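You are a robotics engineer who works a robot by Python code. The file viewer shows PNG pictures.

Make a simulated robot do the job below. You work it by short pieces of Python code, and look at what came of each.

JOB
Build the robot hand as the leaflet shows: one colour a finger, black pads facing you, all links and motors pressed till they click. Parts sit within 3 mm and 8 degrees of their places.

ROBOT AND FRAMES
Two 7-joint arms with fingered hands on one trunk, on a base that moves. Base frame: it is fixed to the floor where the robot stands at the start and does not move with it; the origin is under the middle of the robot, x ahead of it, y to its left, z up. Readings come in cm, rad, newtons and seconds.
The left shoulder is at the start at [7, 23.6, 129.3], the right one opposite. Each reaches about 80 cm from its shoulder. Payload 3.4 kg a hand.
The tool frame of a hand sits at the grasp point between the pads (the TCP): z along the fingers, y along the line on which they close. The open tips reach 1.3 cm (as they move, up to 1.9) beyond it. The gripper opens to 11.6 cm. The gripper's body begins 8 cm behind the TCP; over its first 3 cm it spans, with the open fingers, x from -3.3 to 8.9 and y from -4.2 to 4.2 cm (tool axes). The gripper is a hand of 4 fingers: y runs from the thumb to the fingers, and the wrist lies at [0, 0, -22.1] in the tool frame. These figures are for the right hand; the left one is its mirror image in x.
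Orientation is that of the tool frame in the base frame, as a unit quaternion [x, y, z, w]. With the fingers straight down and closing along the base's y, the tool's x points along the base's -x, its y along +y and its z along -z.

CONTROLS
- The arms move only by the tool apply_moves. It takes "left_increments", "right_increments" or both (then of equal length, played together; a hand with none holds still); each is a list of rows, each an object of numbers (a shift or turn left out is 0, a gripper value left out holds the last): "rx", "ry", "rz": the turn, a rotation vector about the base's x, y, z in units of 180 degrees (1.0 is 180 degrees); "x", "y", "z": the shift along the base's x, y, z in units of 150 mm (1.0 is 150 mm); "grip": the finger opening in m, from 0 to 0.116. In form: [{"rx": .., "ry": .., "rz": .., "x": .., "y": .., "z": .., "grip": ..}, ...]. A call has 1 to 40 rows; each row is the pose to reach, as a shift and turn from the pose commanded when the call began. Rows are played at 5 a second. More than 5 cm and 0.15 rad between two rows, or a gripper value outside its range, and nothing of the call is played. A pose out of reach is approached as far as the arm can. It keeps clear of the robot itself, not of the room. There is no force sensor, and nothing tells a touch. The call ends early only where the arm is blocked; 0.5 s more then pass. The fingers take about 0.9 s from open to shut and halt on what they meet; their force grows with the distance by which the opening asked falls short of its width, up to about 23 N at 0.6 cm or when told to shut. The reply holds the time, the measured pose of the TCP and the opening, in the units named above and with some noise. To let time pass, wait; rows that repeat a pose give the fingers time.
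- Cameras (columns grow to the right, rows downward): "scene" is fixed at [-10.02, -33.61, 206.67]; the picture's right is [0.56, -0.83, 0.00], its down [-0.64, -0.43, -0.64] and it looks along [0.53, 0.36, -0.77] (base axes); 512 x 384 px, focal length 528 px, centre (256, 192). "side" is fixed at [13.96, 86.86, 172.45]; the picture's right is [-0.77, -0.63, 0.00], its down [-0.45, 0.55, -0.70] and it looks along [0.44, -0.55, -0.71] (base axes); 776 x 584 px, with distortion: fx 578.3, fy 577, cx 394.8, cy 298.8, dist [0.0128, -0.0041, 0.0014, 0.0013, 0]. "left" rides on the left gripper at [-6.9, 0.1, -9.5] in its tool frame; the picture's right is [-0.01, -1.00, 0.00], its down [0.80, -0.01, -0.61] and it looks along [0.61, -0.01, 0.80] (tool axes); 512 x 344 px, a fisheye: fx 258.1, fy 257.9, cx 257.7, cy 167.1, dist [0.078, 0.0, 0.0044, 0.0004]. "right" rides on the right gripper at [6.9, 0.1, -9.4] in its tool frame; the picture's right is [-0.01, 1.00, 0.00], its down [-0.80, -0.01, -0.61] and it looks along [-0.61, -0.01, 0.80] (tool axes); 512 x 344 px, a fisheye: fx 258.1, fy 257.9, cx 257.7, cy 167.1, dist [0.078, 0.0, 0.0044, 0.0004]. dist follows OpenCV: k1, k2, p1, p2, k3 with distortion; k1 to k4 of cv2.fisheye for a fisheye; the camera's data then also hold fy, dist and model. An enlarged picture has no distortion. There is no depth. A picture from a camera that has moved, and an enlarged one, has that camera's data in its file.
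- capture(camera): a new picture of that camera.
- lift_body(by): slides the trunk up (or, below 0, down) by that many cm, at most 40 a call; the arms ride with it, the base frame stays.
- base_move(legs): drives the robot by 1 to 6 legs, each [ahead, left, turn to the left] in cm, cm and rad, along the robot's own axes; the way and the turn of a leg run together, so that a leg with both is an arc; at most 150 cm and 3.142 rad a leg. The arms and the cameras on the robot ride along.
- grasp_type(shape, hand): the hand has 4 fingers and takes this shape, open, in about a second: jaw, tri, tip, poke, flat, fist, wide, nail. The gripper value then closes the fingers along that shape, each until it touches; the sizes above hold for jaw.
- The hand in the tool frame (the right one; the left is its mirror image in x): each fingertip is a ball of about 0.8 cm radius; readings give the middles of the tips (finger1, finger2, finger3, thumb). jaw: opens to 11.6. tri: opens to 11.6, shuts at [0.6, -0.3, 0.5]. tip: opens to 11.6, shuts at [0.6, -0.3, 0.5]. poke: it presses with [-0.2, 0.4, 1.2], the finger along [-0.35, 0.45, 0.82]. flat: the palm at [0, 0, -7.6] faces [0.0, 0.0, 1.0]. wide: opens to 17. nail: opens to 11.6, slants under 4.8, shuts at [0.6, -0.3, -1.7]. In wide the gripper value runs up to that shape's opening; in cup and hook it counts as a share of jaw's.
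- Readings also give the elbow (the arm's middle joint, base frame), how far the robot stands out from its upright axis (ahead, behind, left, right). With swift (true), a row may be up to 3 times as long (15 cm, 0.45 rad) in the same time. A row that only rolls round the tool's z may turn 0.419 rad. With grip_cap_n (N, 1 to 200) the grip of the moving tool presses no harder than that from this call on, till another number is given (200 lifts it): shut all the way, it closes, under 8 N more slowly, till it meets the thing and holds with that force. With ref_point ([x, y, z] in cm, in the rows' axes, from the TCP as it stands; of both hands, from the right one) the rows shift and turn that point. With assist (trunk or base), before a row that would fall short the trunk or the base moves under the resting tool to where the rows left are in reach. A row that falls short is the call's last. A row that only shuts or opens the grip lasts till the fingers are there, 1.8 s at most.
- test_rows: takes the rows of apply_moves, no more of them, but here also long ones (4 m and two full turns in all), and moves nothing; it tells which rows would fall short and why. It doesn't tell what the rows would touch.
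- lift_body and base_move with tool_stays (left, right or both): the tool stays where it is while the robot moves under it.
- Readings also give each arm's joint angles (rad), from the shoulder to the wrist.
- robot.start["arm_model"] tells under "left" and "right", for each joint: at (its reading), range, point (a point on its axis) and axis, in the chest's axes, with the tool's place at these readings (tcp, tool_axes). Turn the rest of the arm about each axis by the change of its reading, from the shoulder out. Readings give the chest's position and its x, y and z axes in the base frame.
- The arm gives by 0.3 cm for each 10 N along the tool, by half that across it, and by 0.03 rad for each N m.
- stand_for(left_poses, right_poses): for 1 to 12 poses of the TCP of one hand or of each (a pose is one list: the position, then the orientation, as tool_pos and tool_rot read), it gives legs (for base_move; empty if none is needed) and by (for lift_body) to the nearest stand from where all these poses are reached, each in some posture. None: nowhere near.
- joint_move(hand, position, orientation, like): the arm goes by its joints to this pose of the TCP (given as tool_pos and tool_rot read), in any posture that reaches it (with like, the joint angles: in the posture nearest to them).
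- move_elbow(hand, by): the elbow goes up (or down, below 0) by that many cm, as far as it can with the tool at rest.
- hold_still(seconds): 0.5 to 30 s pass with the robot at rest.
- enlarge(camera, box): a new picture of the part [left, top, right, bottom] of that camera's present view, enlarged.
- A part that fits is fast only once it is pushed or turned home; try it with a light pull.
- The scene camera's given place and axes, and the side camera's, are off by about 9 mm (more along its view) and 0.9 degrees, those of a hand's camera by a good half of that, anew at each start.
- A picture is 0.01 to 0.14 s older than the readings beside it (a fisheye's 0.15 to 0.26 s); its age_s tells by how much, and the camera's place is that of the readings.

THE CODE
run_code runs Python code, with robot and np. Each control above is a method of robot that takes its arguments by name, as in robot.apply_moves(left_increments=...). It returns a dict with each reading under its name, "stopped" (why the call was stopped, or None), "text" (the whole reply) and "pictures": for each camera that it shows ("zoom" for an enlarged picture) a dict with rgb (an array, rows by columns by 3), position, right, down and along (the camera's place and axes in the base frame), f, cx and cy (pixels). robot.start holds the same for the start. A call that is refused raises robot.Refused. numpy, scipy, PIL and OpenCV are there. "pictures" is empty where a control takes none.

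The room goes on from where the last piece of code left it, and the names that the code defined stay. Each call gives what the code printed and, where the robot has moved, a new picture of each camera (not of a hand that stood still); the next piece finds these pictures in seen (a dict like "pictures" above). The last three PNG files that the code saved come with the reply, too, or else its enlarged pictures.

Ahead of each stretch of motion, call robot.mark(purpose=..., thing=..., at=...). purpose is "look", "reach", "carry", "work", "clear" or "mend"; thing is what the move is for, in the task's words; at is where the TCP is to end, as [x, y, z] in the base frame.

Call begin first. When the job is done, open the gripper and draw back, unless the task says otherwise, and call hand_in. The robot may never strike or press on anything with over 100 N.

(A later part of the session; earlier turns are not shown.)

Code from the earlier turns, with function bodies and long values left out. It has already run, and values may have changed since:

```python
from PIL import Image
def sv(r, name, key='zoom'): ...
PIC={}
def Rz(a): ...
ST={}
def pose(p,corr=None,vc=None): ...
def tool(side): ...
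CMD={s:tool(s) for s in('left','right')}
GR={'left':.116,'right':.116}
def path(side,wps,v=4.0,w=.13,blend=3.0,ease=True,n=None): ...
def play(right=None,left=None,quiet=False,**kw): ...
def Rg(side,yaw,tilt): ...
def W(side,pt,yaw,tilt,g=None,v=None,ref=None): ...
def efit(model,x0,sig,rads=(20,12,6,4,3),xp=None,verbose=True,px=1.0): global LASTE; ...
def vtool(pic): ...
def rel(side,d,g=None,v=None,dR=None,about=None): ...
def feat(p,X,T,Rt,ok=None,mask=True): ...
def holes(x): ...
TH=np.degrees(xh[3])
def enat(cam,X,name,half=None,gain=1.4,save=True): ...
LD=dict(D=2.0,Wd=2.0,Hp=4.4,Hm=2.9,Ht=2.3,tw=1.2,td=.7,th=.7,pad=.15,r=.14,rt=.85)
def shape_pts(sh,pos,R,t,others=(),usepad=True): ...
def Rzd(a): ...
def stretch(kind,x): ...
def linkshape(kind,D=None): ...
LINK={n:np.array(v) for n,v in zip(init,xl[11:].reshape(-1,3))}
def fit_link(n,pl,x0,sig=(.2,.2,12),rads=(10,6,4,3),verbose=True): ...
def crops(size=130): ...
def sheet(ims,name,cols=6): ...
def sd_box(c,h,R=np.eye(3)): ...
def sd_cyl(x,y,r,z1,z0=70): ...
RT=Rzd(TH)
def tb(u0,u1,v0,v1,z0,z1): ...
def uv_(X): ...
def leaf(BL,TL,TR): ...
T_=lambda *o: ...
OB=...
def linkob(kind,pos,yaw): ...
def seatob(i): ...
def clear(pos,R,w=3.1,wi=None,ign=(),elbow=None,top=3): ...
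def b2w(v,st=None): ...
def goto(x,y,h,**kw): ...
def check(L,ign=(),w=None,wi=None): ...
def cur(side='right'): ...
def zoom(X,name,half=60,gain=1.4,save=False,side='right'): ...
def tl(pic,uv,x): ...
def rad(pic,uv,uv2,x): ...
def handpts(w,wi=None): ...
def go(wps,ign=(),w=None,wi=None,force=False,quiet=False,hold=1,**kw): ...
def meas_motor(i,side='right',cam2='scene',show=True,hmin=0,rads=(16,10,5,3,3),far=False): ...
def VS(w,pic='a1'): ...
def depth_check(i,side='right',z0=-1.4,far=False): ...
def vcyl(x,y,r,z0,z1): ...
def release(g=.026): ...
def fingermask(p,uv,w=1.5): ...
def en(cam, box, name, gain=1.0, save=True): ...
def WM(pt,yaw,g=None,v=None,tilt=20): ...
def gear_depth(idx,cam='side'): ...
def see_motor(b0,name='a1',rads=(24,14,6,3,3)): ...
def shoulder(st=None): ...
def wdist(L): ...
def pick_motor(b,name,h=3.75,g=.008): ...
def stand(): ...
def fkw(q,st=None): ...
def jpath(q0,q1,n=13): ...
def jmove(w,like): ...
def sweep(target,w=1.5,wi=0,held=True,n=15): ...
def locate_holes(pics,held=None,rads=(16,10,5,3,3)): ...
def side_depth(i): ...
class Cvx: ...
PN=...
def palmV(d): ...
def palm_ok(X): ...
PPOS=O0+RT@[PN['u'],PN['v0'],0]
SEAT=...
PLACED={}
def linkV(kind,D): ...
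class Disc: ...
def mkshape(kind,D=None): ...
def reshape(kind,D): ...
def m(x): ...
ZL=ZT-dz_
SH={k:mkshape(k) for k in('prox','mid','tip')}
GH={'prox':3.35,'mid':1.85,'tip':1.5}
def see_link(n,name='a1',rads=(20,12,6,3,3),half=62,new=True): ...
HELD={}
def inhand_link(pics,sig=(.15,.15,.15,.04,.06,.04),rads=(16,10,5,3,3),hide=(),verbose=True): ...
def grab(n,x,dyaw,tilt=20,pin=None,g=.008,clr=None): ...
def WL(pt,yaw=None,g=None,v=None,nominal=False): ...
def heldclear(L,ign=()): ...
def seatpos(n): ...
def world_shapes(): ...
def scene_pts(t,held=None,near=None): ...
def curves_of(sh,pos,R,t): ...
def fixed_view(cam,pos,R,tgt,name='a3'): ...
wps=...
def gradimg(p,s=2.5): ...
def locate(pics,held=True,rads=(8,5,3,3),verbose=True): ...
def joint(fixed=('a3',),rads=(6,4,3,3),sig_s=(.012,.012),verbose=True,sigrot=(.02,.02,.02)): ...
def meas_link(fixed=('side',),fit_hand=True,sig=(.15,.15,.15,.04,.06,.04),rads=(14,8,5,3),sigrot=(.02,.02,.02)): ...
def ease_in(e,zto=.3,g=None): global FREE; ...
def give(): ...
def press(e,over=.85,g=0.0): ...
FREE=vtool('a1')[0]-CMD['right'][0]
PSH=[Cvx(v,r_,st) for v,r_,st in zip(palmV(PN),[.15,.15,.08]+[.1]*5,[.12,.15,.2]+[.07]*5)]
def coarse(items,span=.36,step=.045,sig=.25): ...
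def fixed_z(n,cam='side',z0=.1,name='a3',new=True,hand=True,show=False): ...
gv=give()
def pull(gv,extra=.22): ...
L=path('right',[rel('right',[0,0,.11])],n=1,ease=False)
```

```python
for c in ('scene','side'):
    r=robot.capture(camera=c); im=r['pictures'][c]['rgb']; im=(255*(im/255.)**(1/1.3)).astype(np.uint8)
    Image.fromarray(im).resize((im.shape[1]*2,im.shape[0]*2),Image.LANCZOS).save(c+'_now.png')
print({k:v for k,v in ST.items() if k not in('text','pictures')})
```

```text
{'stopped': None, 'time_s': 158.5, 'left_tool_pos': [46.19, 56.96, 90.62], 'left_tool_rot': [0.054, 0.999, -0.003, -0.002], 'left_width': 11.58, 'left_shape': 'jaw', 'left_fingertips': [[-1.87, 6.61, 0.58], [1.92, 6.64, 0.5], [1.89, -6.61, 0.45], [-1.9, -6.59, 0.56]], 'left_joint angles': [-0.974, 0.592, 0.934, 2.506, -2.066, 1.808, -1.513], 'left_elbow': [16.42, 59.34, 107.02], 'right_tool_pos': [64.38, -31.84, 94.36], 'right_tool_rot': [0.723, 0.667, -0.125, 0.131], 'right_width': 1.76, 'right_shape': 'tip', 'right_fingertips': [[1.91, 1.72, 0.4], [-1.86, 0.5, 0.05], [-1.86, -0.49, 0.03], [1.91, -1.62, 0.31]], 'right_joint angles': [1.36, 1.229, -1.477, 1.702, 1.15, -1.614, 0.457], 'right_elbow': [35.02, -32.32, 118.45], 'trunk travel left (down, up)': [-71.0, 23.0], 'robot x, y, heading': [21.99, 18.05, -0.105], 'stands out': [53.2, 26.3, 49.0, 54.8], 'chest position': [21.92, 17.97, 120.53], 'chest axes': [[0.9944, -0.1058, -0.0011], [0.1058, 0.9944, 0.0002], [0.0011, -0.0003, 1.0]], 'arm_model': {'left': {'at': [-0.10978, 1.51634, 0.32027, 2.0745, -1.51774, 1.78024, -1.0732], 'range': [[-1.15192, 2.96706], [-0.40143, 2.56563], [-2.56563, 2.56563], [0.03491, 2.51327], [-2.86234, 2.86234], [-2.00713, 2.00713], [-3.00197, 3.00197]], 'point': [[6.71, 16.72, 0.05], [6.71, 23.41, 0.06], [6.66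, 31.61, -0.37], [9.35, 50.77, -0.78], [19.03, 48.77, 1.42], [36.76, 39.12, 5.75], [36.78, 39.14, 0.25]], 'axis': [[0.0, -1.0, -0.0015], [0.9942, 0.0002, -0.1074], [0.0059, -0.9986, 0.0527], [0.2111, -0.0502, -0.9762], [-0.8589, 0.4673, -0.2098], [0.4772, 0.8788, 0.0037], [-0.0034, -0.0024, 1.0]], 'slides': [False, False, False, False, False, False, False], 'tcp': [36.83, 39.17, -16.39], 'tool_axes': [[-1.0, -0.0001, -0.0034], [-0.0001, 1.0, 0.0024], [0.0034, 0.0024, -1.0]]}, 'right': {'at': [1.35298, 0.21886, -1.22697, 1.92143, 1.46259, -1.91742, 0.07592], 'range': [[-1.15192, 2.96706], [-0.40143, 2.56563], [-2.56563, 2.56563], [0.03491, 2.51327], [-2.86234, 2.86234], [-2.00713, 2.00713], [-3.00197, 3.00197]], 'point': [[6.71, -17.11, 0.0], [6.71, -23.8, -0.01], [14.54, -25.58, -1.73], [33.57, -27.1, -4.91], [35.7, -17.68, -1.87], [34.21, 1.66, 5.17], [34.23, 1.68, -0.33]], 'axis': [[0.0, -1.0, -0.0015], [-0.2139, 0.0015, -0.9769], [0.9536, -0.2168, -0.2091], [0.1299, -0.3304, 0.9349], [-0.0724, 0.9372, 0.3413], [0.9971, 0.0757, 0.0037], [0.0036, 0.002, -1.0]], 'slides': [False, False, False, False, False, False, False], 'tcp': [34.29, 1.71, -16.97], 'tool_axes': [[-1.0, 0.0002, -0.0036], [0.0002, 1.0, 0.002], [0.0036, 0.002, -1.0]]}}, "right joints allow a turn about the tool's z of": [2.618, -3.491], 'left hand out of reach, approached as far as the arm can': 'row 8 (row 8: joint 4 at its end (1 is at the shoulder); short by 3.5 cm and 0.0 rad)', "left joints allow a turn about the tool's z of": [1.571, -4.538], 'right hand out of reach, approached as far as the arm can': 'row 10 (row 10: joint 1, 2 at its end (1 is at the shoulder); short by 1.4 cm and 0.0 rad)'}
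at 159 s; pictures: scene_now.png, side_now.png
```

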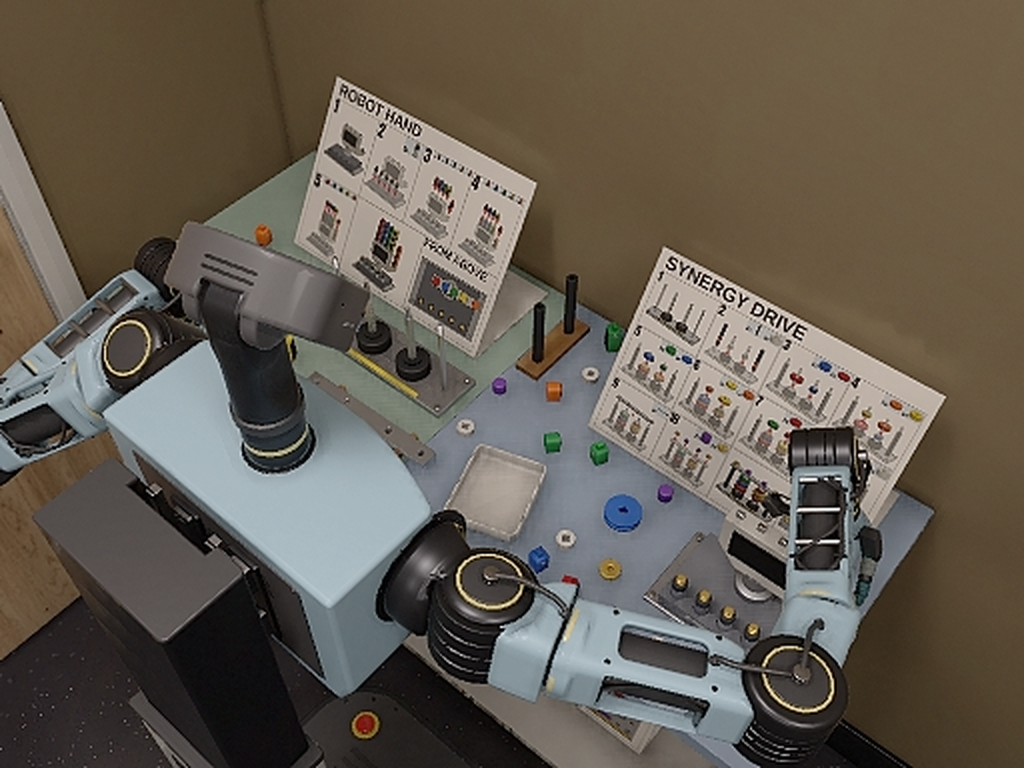

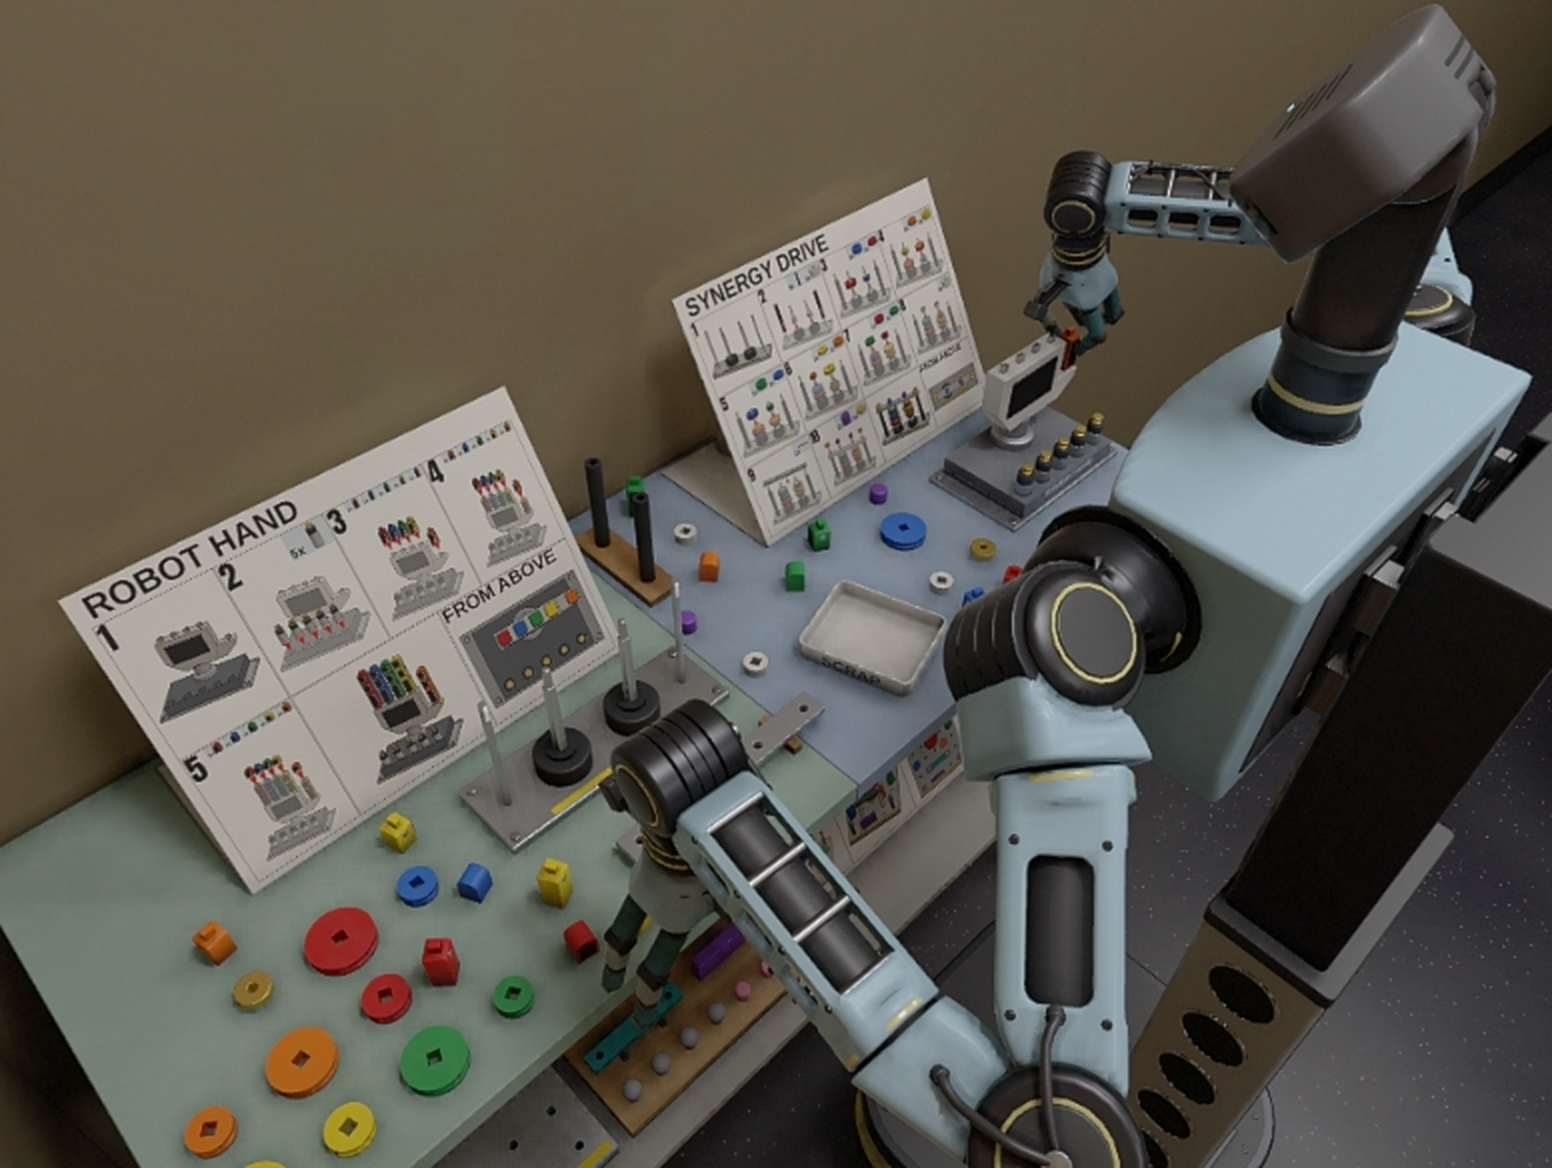

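```python
PLACED['Oprox']=seatpos('Oprox')+[0,0,.09]; OB['Oprox']=linkob('prox',PLACED['Oprox'],TH)
def equiv(w,sto,sfrom=None):
    """pose at stand sfrom that the base carries to pose w at stand sto"""
    sfrom=ST['robot x, y, heading'] if sfrom is None else sfrom
    B=Rz(sfrom[2]-sto[2]); return (B@(w[0]-[sto[0],sto[1],0])+[sfrom[0],sfrom[1],0],B@w[1],w[2],w[3])
def pickpose(n,dyaw,tilt=20,dz=0,g=.033,pin=None,x=None,v=None):
    kind=n[1:]; l=LINK[n]; c=np.array([l[0],l[1],ZL])+Rzd(l[2])@[-.07,0,GH[kind]]
    return W('right',c+[0,0,dz],l[2]+dyaw,tilt,g,v,ref=pin)
def plan(wps,ign=(),w=None,wi=None,**kw):
    L=path('right',wps,**kw); ok=check(L,ign,w,wi); print('wdist',min(wdist(L)),max(wdist(L))); return L
wp=pickpose('Rprox',-90); print('pick clear',clear(wp[0],wp[1],3.3,ign=['Rprox','table']))
wh=pickpose('Rprox',-90,dz=16.5); we=equiv(wh,SL); print(wh[0],we[0])
p0,R0c=CMD['right']
wps=[(p0+[0,0,3.5],R0c,.033,2.5),(p0+[0,0,7.5],R0c,.033),(np.array([63,-18,102.]),None,.033),we]
wps[2]=(wps[2][0],Rg('right',-65,20),.033)
g0=GR['right']; GR['right']=.033
L=plan(wps,ign=['Oprox']); GR['right']=g0
for a,b,g in L[::2]: print(a,clear(a,b,3.3,top=2))
sv=CMD['right']; CMD['right']=we[:2]; sweep(SL,3.3,3.3,held=False); CMD['right']=sv
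```

```text
pick clear [(2.29, 'disc4', 'near'), (2.31, 'disc2', 'near'), (3.18, 'Btip', 'near')]
Traceback (most recent call last):
  File "code113", line 13, in <module>
    wh=pickpose('Rprox',-90,dz=16.5); we=equiv(wh,SL); print(wh[0],we[0])
                                                  ^^
NameError: name 'SL' is not defined
at 159 s; pictures: none, as the robot has not moved
```

```python
SA=(22,18,-0.105); SL=(22,42,0.5)
wh=pickpose('Rprox',-90,dz=16.5); we=equiv(wh,SL); print(wh[0],we[0])
p0,R0c=CMD['right']
wps=[(p0+[0,0,3.5],R0c,.033,2.5),(p0+[0,0,7.5],R0c,.033),(np.array([63,-18,102.]),Rg('right',-65,20),.033),we]
g0=GR['right']; GR['right']=.033
L=plan(wps,ign=['Oprox']); GR['right']=g0
for a,b,g in L[::2]: print(a,clear(a,b,3.3,top=2))
sv=CMD['right']; CMD['right']=we[:2]; sweep(SL,3.3,3.3,held=False); CMD['right']=sv
```

```text
[ 65.344  70.308 101.036] [ 73.741  16.681 101.036]
rows 18 clearance ((1.97, 'palm', 'near'), 0) | every row is in reach
wdist 33.8 45.4
[ 64.52  -31.887  95.621] [(0.37, 'Oprox', 'near'), (1.97, 'palm', 'near')]
[ 64.468 -31.412 101.318] [(4.45, 'Oprox', 'near'), (4.5, 'palm', 'near')]
[ 63.792 -25.235 101.964] [(3.77, 't3', 'near'), (4.38, 't4', 'near')]
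[ 63.175 -18.516 101.988] [(3.88, 't1', 'near'), (4.65, 'palm', 'near')]
[ 64.917 -11.81  101.828] [(5.3, 't1', 'idle'), (5.81, 'palm', 'idle')]
[ 66.993  -5.106 101.642] [(9.01, 'palm', 'idle'), (9.17, 't1', 'idle')]
[ 69.069   1.597 101.455] [(13.81, 'leafS', 'idle'), (14.95, 'palm', 'idle')]
[ 71.146   8.301 101.269] [(12.87, 'leafS', 'idle'), (15.99, 'Gmid', 'near')]
[ 73.222  15.005 101.082] [(11.35, 'leafS', 'idle'), (12.47, 'post1', 'idle')]
sweep to [ 65.344  70.308 101.036] (2.87, 'shaft1', 'near') None
at 159 s; pictures: scene, side
```

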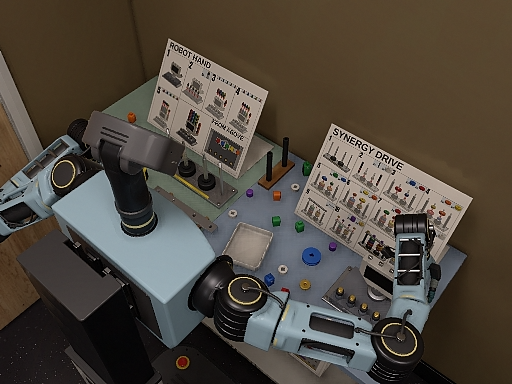

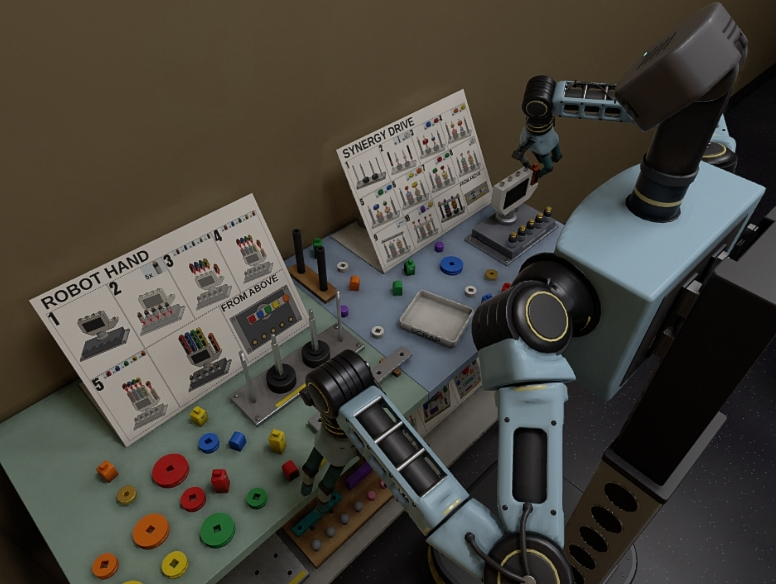

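```python
CMD['right']=(CMD['right'][0]+FREE*[1,1,0],CMD['right'][1]) if False else CMD['right']
robot.mark(purpose='clear',thing='orange base link',at=[64.5,-31.9,101.5])
release(.033); print(ST['right_width'],ST['right_tool_pos'])
en('right',[150,0,360,150],'o2',gain=1.3)
p0,R0c=CMD['right']; FREE=np.zeros(3)
L=path('right',[(p0+[0,0,3.5],R0c,.033,2.5),(p0+[0,0,7.5],R0c,.033),(np.array([63,-18,102.]),Rg('right',-65,20),.033),we])
assert check(L,ign=['Oprox'])
robot.mark(purpose='reach',thing='red base link',at=[float(v) for v in wp[0]])
play(right=L)
HELD['n']='Oprox'; print(fixed_z('Oprox',hand=False)); enat('side',seatpos('Oprox')+[0,0,2],'o3')
```

```text
>> ["right joints allow a turn about the tool's z of: [2.618, -3.491]"]
3.37 [64.39, -31.93, 94.52]
rows 18 clearance ((1.97, 'palm', 'near'), 0) | every row is in reach
>> ["right joints allow a turn about the tool's z of: [4.014, -2.443]"]
right pos [ 73.36  17.06 101.05] err [-0.38  0.38  0.01] roterr deg [-0.2   0.12 -0.05] w 3.44 
   tips [[1.91, 2.42, 0.4], [-1.91, 2.43, 0.39], [-1.88, -2.39, 0.43], [1.94, -2.44, 0.38]] 
   q [1.529, 0.202, -1.478, 1.55, 1.22, -1.494, -0.48] elbow [53.09, -11.99, 119.51]
t 163.9 base [21.99, 18.05, -0.105] chest [22.0, 18.13, 120.36] stopped None
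   side z of Oprox: 0.090 +-0.022 (u 0.001, n 94)
0.09031885008779718
at 164 s; pictures: scene, right, side, o2.png, o3.png
```

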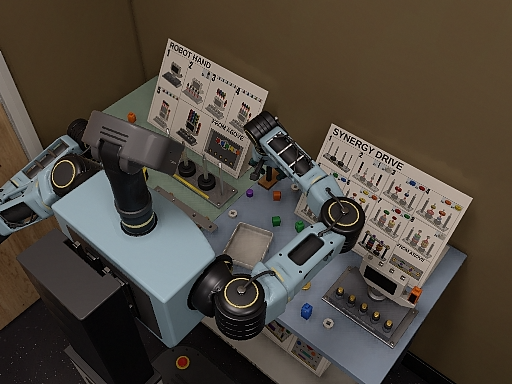

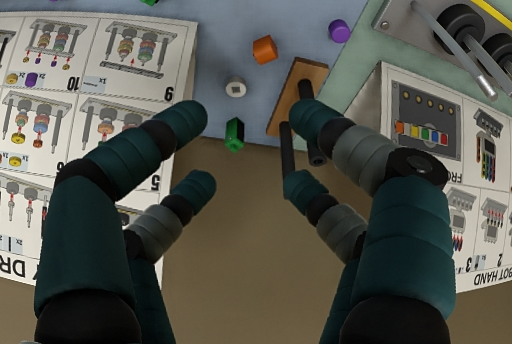

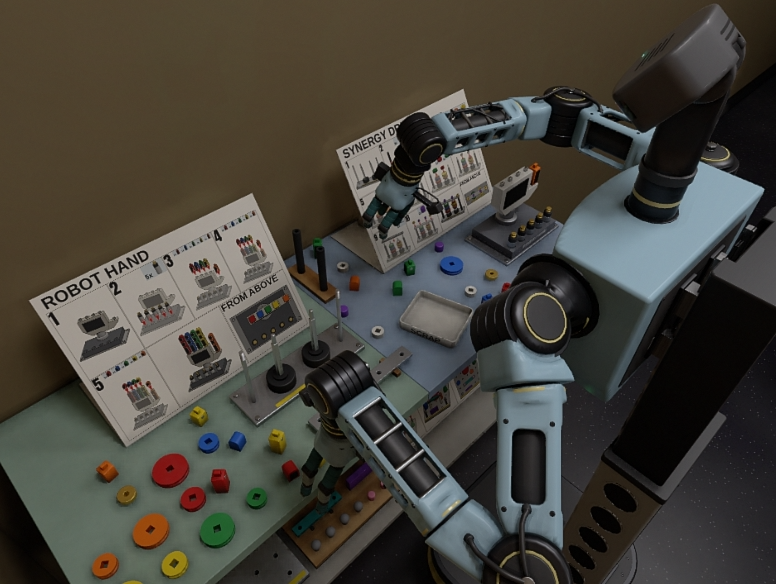

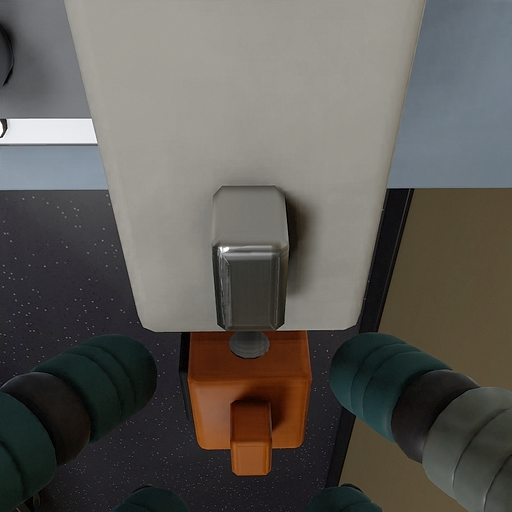

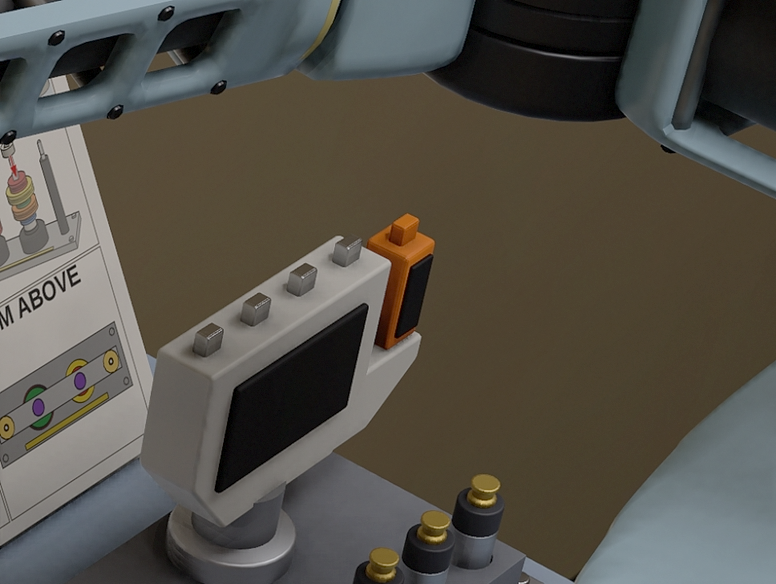

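```python
zoom(np.array([93.7,16.8,82.5]),'g1',75,save=True); zoom(np.array([93.7,16.8,82.5]),'g2',30,save=True)
PIC['Gview']=PIC['g1']
assert sweep(SL,3.3,3.3,held=False)
goto(*SL)
wv=pickpose('Rprox',-90,dz=2.8)
go([wv],ign=['Rprox'],hold=2)
x=see_link('Rprox'); print(x)
```

```text
sweep to [ 65.344  70.308 101.036] (2.87, 'shaft1', 'near') None
base [21.82, 41.43, 0.503] t 166.4 None right [64.85, 70.24, 101.06]
rows 7 clearance ((4.46, 'disc4', 'near'), 4) | every row is in reach
>> ["right joints allow a turn about the tool's z of: [4.014, -2.618]"]
right pos [65.26 70.14 87.31] err [-0.08 -0.17 -0.03] roterr deg [ 0.13  0.14 -0.16] w 3.44 
   tips [[1.91, 2.42, 0.4], [-1.91, 2.43, 0.39], [-1.88, -2.39, 0.43], [1.94, -2.44, 0.38]] 
   q [1.316, 0.18, -1.648, 1.443, 1.021, -1.251, -0.454] elbow [63.07, 35.14, 113.24]
t 168.1 base [21.82, 41.43, 0.503] chest [21.88, 41.67, 120.4] stopped None
fit n 219 inl 219 rms 0.6 x [ 64.099  69.29   80.127 132.824] sd [0.012 0.009 0.021 0.315]
[ 64.099  69.29   80.127 132.824]
at 168 s; pictures: scene, right, left, side, g1.png, g2.png, o1.png
```

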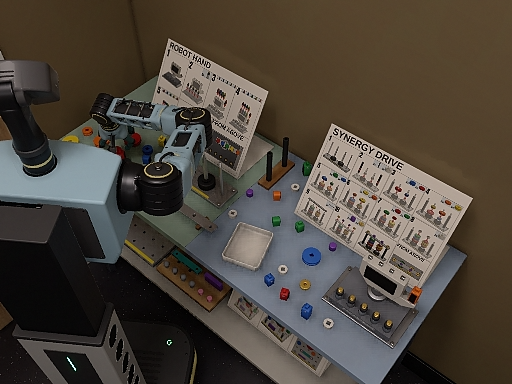

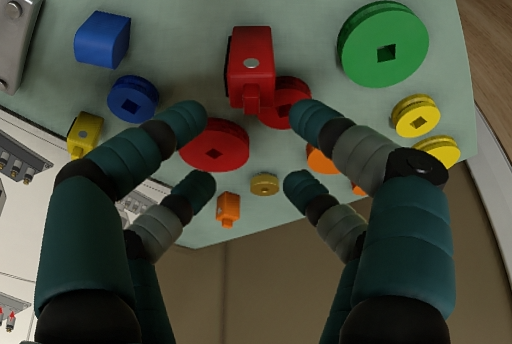

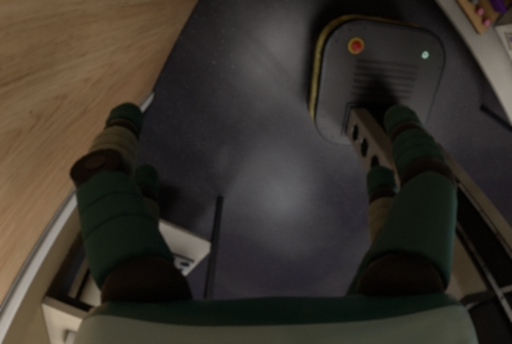

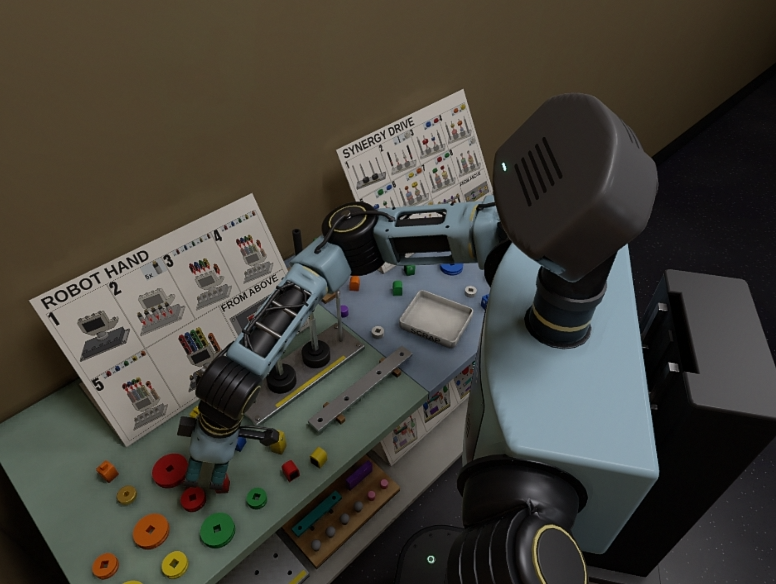

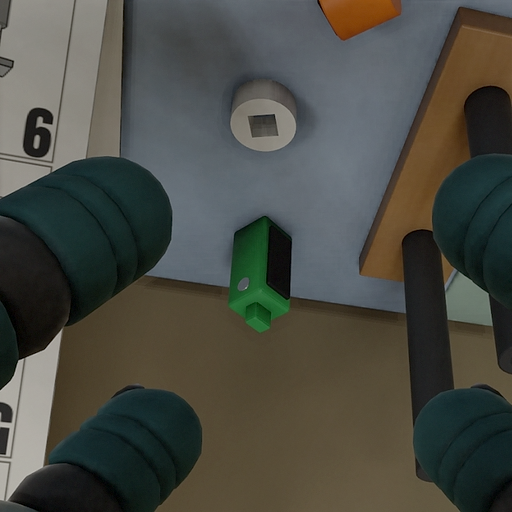

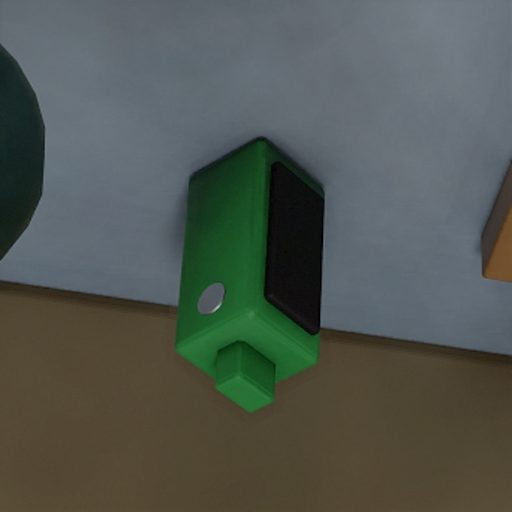

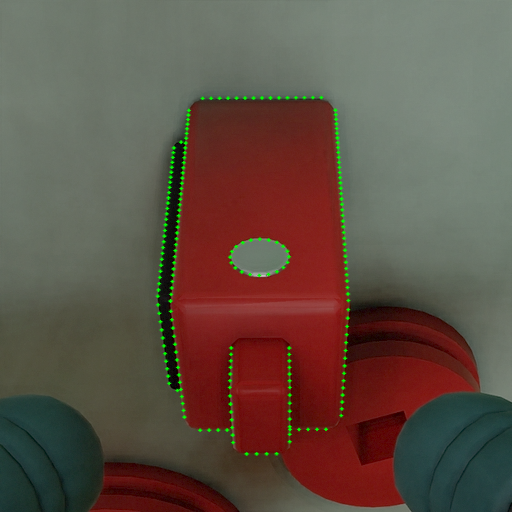

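```python
ok=grab('Rprox',x,-90,20); assert ok
robot.mark(purpose='carry',thing='red base link',at=[float(v) for v in WL(seatpos('Rprox'),nominal=True)[0]])
p0,R0c=CMD['right']
go([(p0+[0,0,3],R0c,0.0,2.5),(p0+[0,0,17.5],R0c,0.0)],w=1.8,wi=0,hold=0)
print(sweep(SA,1.8,0))
en('right',[185,25,325,175],'o1',gain=1.3)
```

```text
move [ 0.038  0.113 -2.707]
rows 2 clearance ((2.28, 'disc2', 'near'), 1) | every row is in reach
>> ["right joints allow a turn about the tool's z of: [4.014, -2.618]"]
>> ["right joints allow a turn about the tool's z of: [4.014, -2.618]"]
width 1.81 [[1.9, 1.77, 0.39], [-1.91, 0.51, 0.02], [-1.92, -0.45, -0.04], [1.79, -1.63, 0.28]]
rows 6 clearance ((3.16, 'disc2', 'near'), 0) | every row is in reach
>> ["right joints allow a turn about the tool's z of: [4.014, -2.443]"]
right pos [ 65.28  70.21 101.97] err [-0.1  -0.21 -0.16] roterr deg [-0.07  0.05  0.02] w 1.81 
   tips [[1.9, 1.77, 0.39], [-1.91, 0.51, 0.02], [-1.92, -0.45, -0.04], [1.79, -1.63, 0.28]] 
   q [1.531, 0.199, -1.454, 1.532, 1.218, -1.513, -0.499] elbow [64.3, 34.72, 119.73]
t 171.8 base [21.82, 41.43, 0.503] chest [21.89, 41.68, 120.42] stopped None
sweep to [ 74.316  16.911 102.129] (3.96, 'shaft1', 'near') (1.41, 'shaft1')
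True
at 172 s; pictures: scene, right, side, o1.png
```

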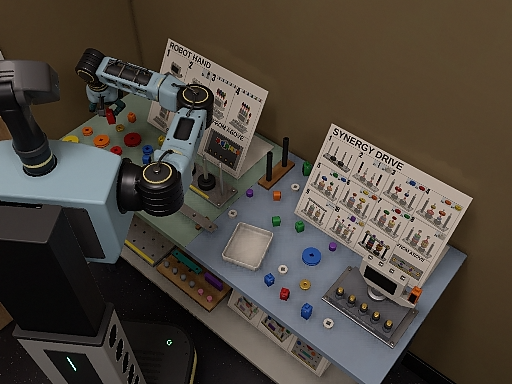

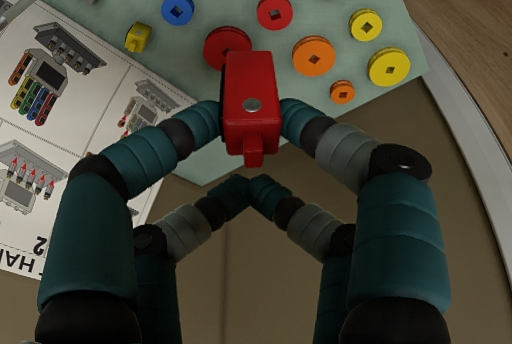

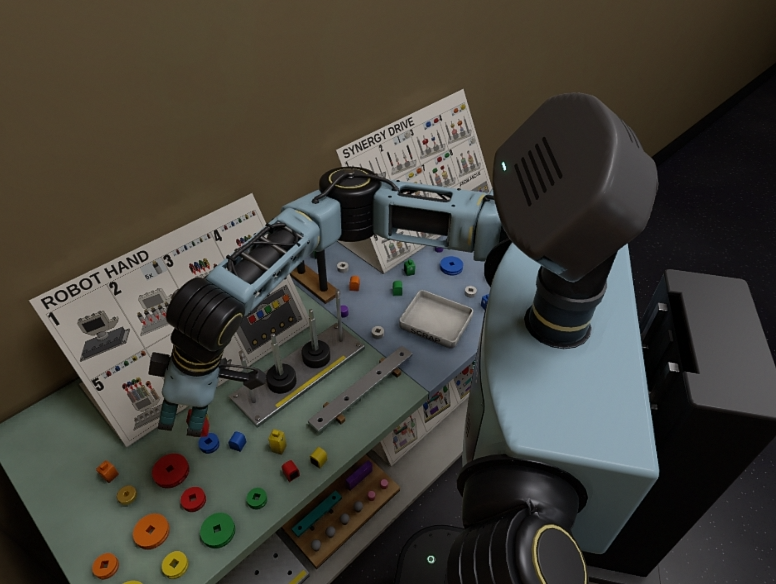

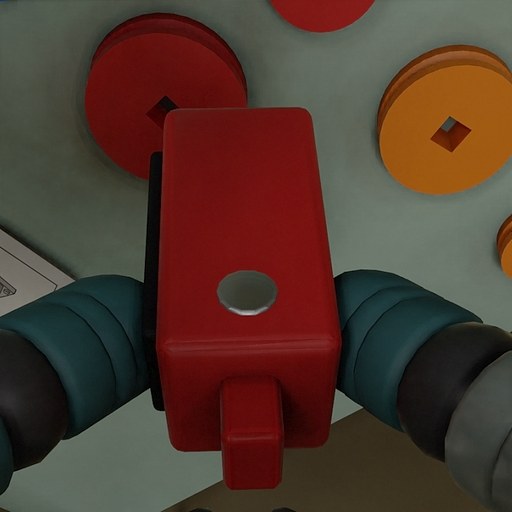

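```python
en('right',[185,25,325,175],'a1',save=False); inhand_link(['a1'])
goto(*SA)
n='Rprox'; tgt=seatpos(n)
w1=WL(tgt+[0,0,1.4],nominal=True); w0=WL(tgt+[0,2.5,2.4],nominal=True)
L=path('right',[w0,w1]); print(heldclear(L,ign=['t1']),heldclear(L))
go([w0,w1],w=1.8,wi=0,hold=2)
e,a=meas_link()
```

```text
fit n 176 inl 176 rms 0.54 x [ 0.006  0.081 -0.157  0.05  -0.007  0.005] sd [0.012 0.004 0.023 0.004 0.004 0.006]
   in hand: grip pt [1.886 0.151 0.293] turn vs nominal (deg, tool axes) [ 2.9 -0.4  0.3]
base [22.01, 18.16, -0.105] t 174.3 None right [74.08, 16.66, 101.85]
(1.37, 'palm') (0.5, 't1')
rows 18 clearance ((3.11, 't1', 'near'), 15) | every row is in reach
>> ["right joints allow a turn about the tool's z of: [2.269, -3.665]"]
right pos [ 65.74 -18.6  101.33] err [0.11 0.06 0.19] roterr deg [ 0.03 -0.05  0.14] w 1.68 
   tips [[1.89, 1.65, 0.34], [-1.91, 0.51, 0.02], [-1.92, -0.45, -0.04], [1.86, -1.54, 0.35]] 
   q [1.614, 0.981, -1.578, 1.819, 1.358, -1.847, 0.791] elbow [41.87, -29.48, 121.12]
t 178.0 base [22.02, 18.16, -0.105] chest [22.15, 17.87, 120.59] stopped None
fit n 168 inl 168 rms 0.48 x [-0.013 -0.047  0.037 -0.028 -0.005  0.001] sd [0.012 0.004 0.024 0.004 0.004 0.006]
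   in hand: grip pt [1.873 0.103 0.33 ] turn vs nominal (deg, tool axes) [ 1.3 -0.7  0.3]
fit n 259 inl 252 rms 0.55 x [-0.    -0.    -0.001 -0.108 -0.154 -0.241] sd [0.001 0.001 0.001 0.019 0.03  0.036]
   hand only: link-seat [-0.108 -0.069  1.328]
JOINT link-seat [-0.113 -0.036  1.507] turn [-0.5  0.9 -0.8] sd [0.008 0.021 0.02 ] [0.2 0.1 0.3] scales [-0.008  0.005] fixed off [0.011 0.003 0.007] grip pt [1.904 0.105 0.262] vis-cmd [-0.017 -0.031  0.081]
at 178 s; pictures: scene, right, left, side, o1.png
```

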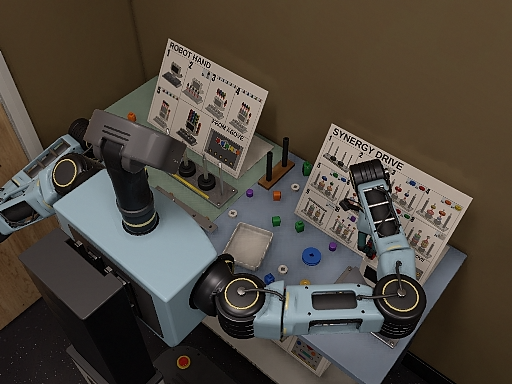

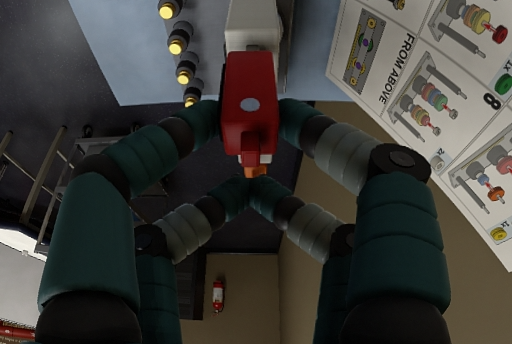

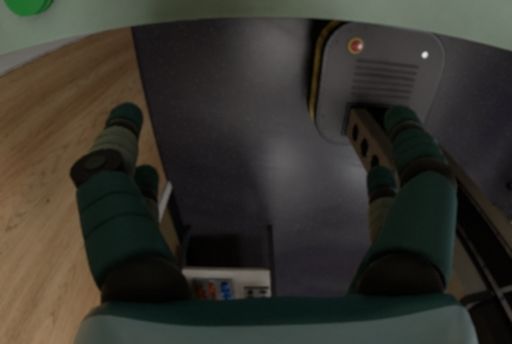

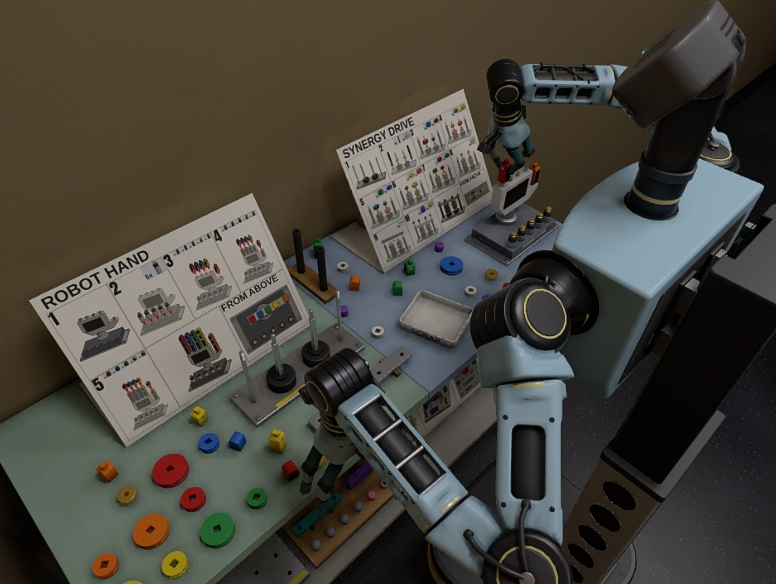

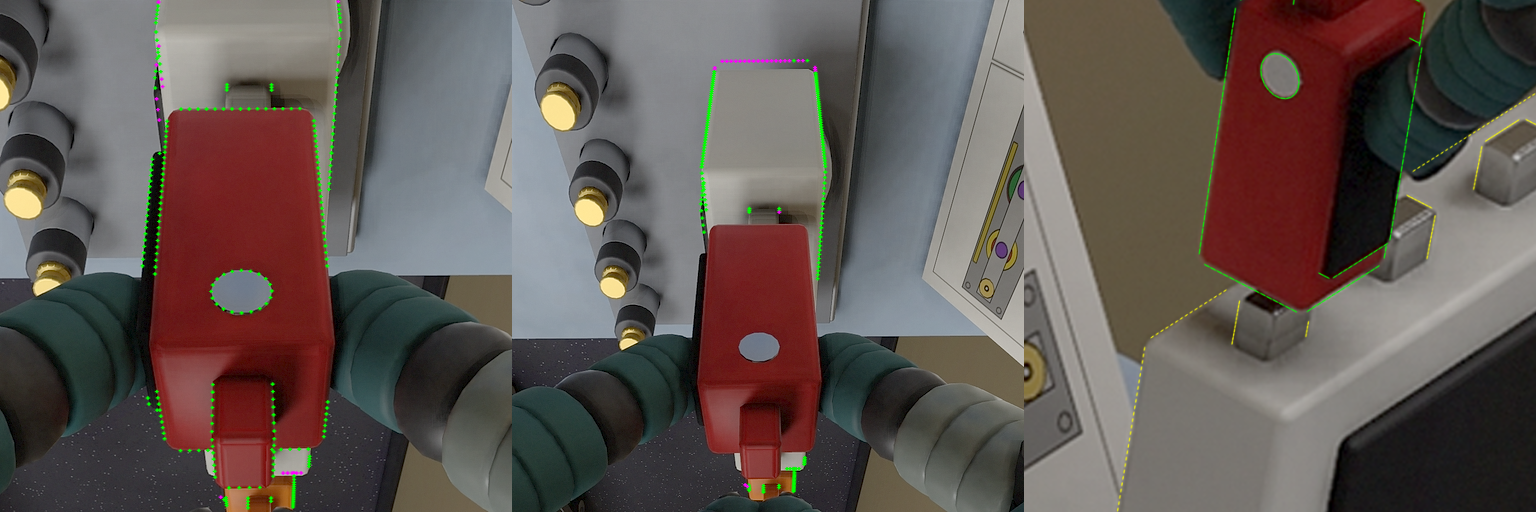

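```python
robot.mark(purpose='work',thing='red base link',at=[float(v) for v in WL(tgt)[0]])
go([VS(WL(tgt+[0,0,1.15]))],n=2,hold=2,w=1.8,wi=0,quiet=True)
e,a=meas_link()
```

```text
rows 4 clearance ((2.81, 't1', 'near'), 1) | every row is in reach
>> ["right joints allow a turn about the tool's z of: [2.269, -3.665]"]
fit n 168 inl 168 rms 0.55 x [-0.03  -0.002  0.068 -0.001 -0.    -0.001] sd [0.012 0.004 0.024 0.004 0.004 0.006]
   in hand: grip pt [1.874 0.103 0.33 ] turn vs nominal (deg, tool axes) [ 1.2 -0.6  0.3]
fit n 257 inl 255 rms 0.71 x [-0.001 -0.     0.     0.072 -0.173 -0.086] sd [0.001 0.001 0.001 0.02  0.029 0.031]
   hand only: link-seat [ 0.136 -0.192  1.015]
JOINT link-seat [ 0.134 -0.042  1.132] turn [0.1 0.1 0. ] sd [0.007 0.02  0.018] [0.2 0.1 0.3] scales [-0.006  0.019] fixed off [ 0.011 -0.001  0.015] grip pt [1.891 0.102 0.296] vis-cmd [ 0.122 -0.066  0.093]
at 179 s; pictures: scene, right, side, o1.png
```

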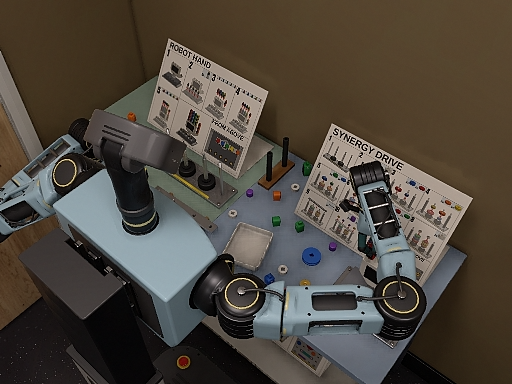

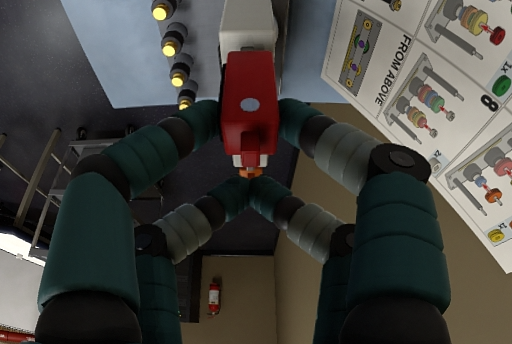

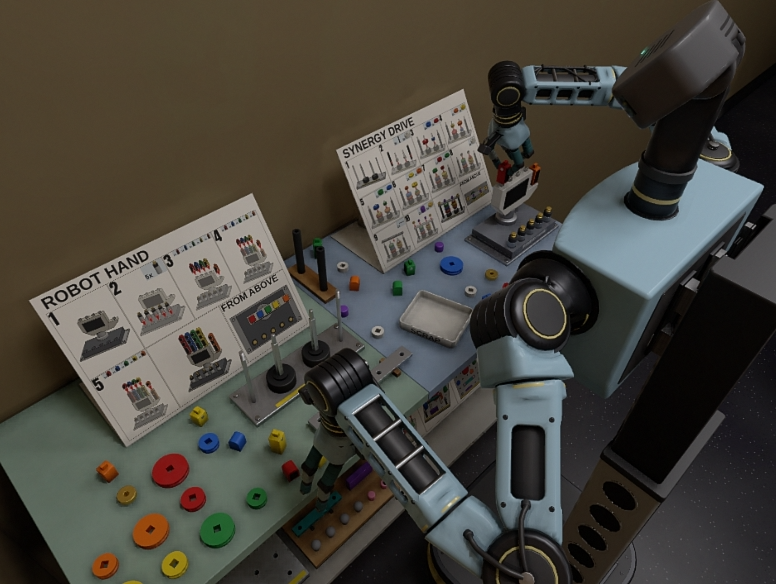

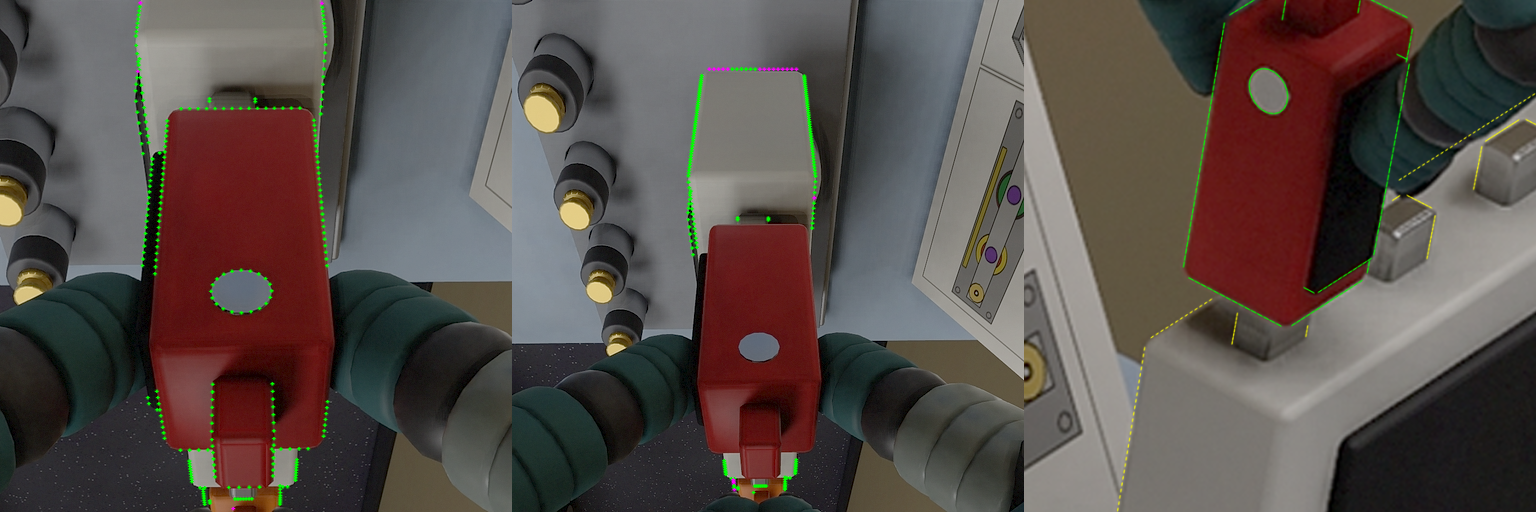

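```python
ease_in(e*[.8,1,1])
e,a=meas_link(); print('give',give())
```

```text
>> ["right joints allow a turn about the tool's z of: [2.269, -3.665]"]
fit n 168 inl 166 rms 0.44 x [-0.015 -0.     0.032 -0.001  0.007 -0.   ] sd [0.012 0.004 0.024 0.004 0.004 0.006]
   in hand: grip pt [1.877 0.102 0.328] turn vs nominal (deg, tool axes) [ 1.2 -0.1  0.3]
fit n 281 inl 277 rms 0.66 x [ 0.    -0.001 -0.     0.024 -0.283 -0.237] sd [0.001 0.001 0.001 0.018 0.025 0.037]
   hand only: link-seat [-0.009 -0.12   0.037]
JOINT link-seat [-0.012 -0.071  0.203] turn [0.9 0.  0. ] sd [0.007 0.021 0.023] [0.3 0.1 0.3] scales [-0.003  0.01 ] fixed off [ 0.01  -0.002  0.01 ] grip pt [1.891 0.103 0.308] vis-cmd [ 0.068 -0.178  0.004]
give -0.08892636415474442
at 180 s; pictures: scene, right, side, o1.png
```

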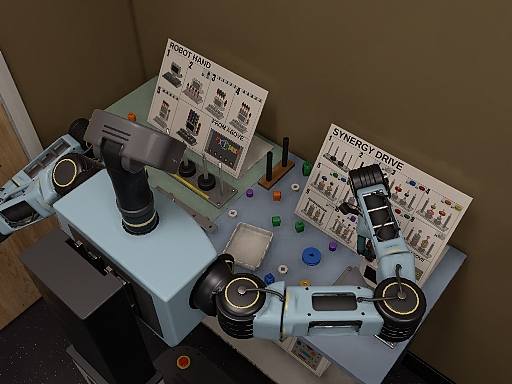

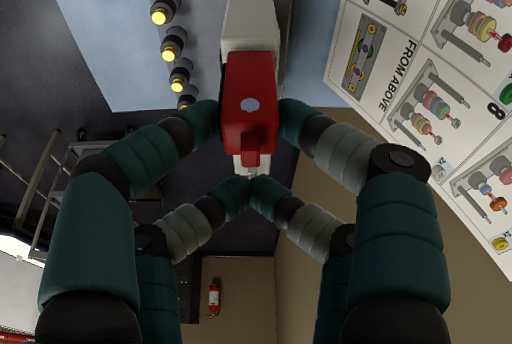

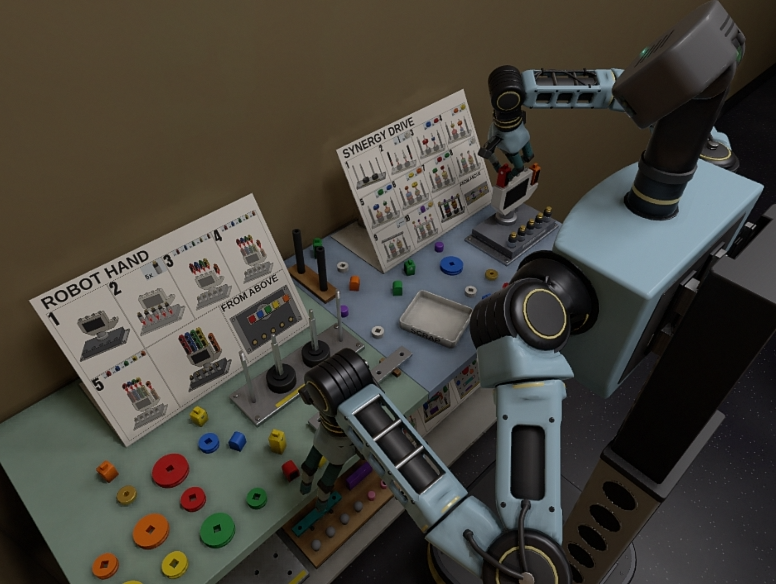

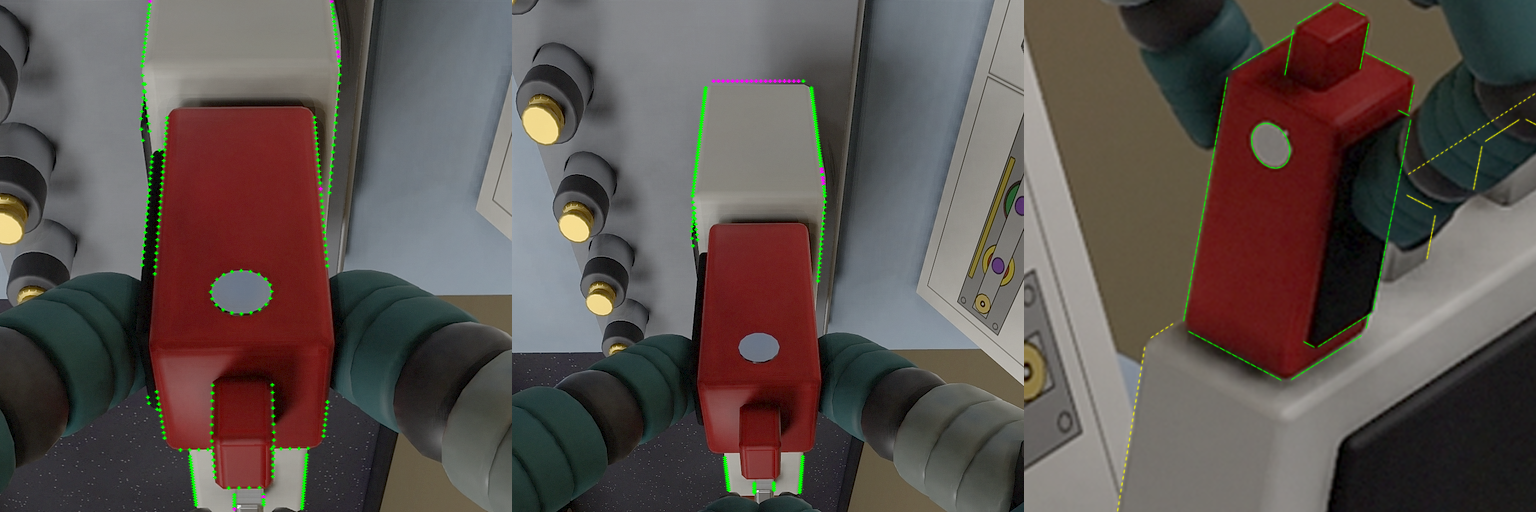

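```python
FREE=vtool('a1')[0]-CMD['right'][0]; z0=fixed_z(n,z0=.2); r0=np.array(ST['right_tool_pos'])-CMD['right'][0]
press(e,over=.8)
e2,a2=meas_link(); gv=give(); print('give',gv,'reading give',(np.array(ST['right_tool_pos'])-CMD['right'][0]-r0)); z1=fixed_z(n)
```

```text
side z of Rprox: 0.282 +-0.020 (u -0.081, n 122)
>> ["right joints allow a turn about the tool's z of: [2.269, -3.84]"]
fit n 168 inl 168 rms 0.4 x [-0.046  0.02  -0.066  0.003 -0.014 -0.004] sd [0.012 0.004 0.023 0.004 0.004 0.006]
   in hand: grip pt [1.845 0.122 0.242] turn vs nominal (deg, tool axes) [ 1.3 -0.5  0.1]
fit n 272 inl 259 rms 0.69 x [ 0.    -0.     0.001  0.045 -0.227 -0.268] sd [0.001 0.001 0.001 0.018 0.025 0.038]
   hand only: link-seat [-0.    -0.072 -0.137]
JOINT link-seat [-0.006 -0.028  0.081] turn [ 0.  -0.1  0. ] sd [0.007 0.021 0.023] [0.3 0.1 0.3] scales [-0.004  0.013] fixed off [ 0.009 -0.002  0.009] grip pt [1.86  0.122 0.203] vis-cmd [ 0.049 -0.089  0.77 ]
give 0.7660683743669381 reading give [-0.09   0.32   0.763]
   side z of Rprox: 0.099 +-0.019 (u -0.037, n 119)
at 181 s; pictures: scene, side, o1.png
```

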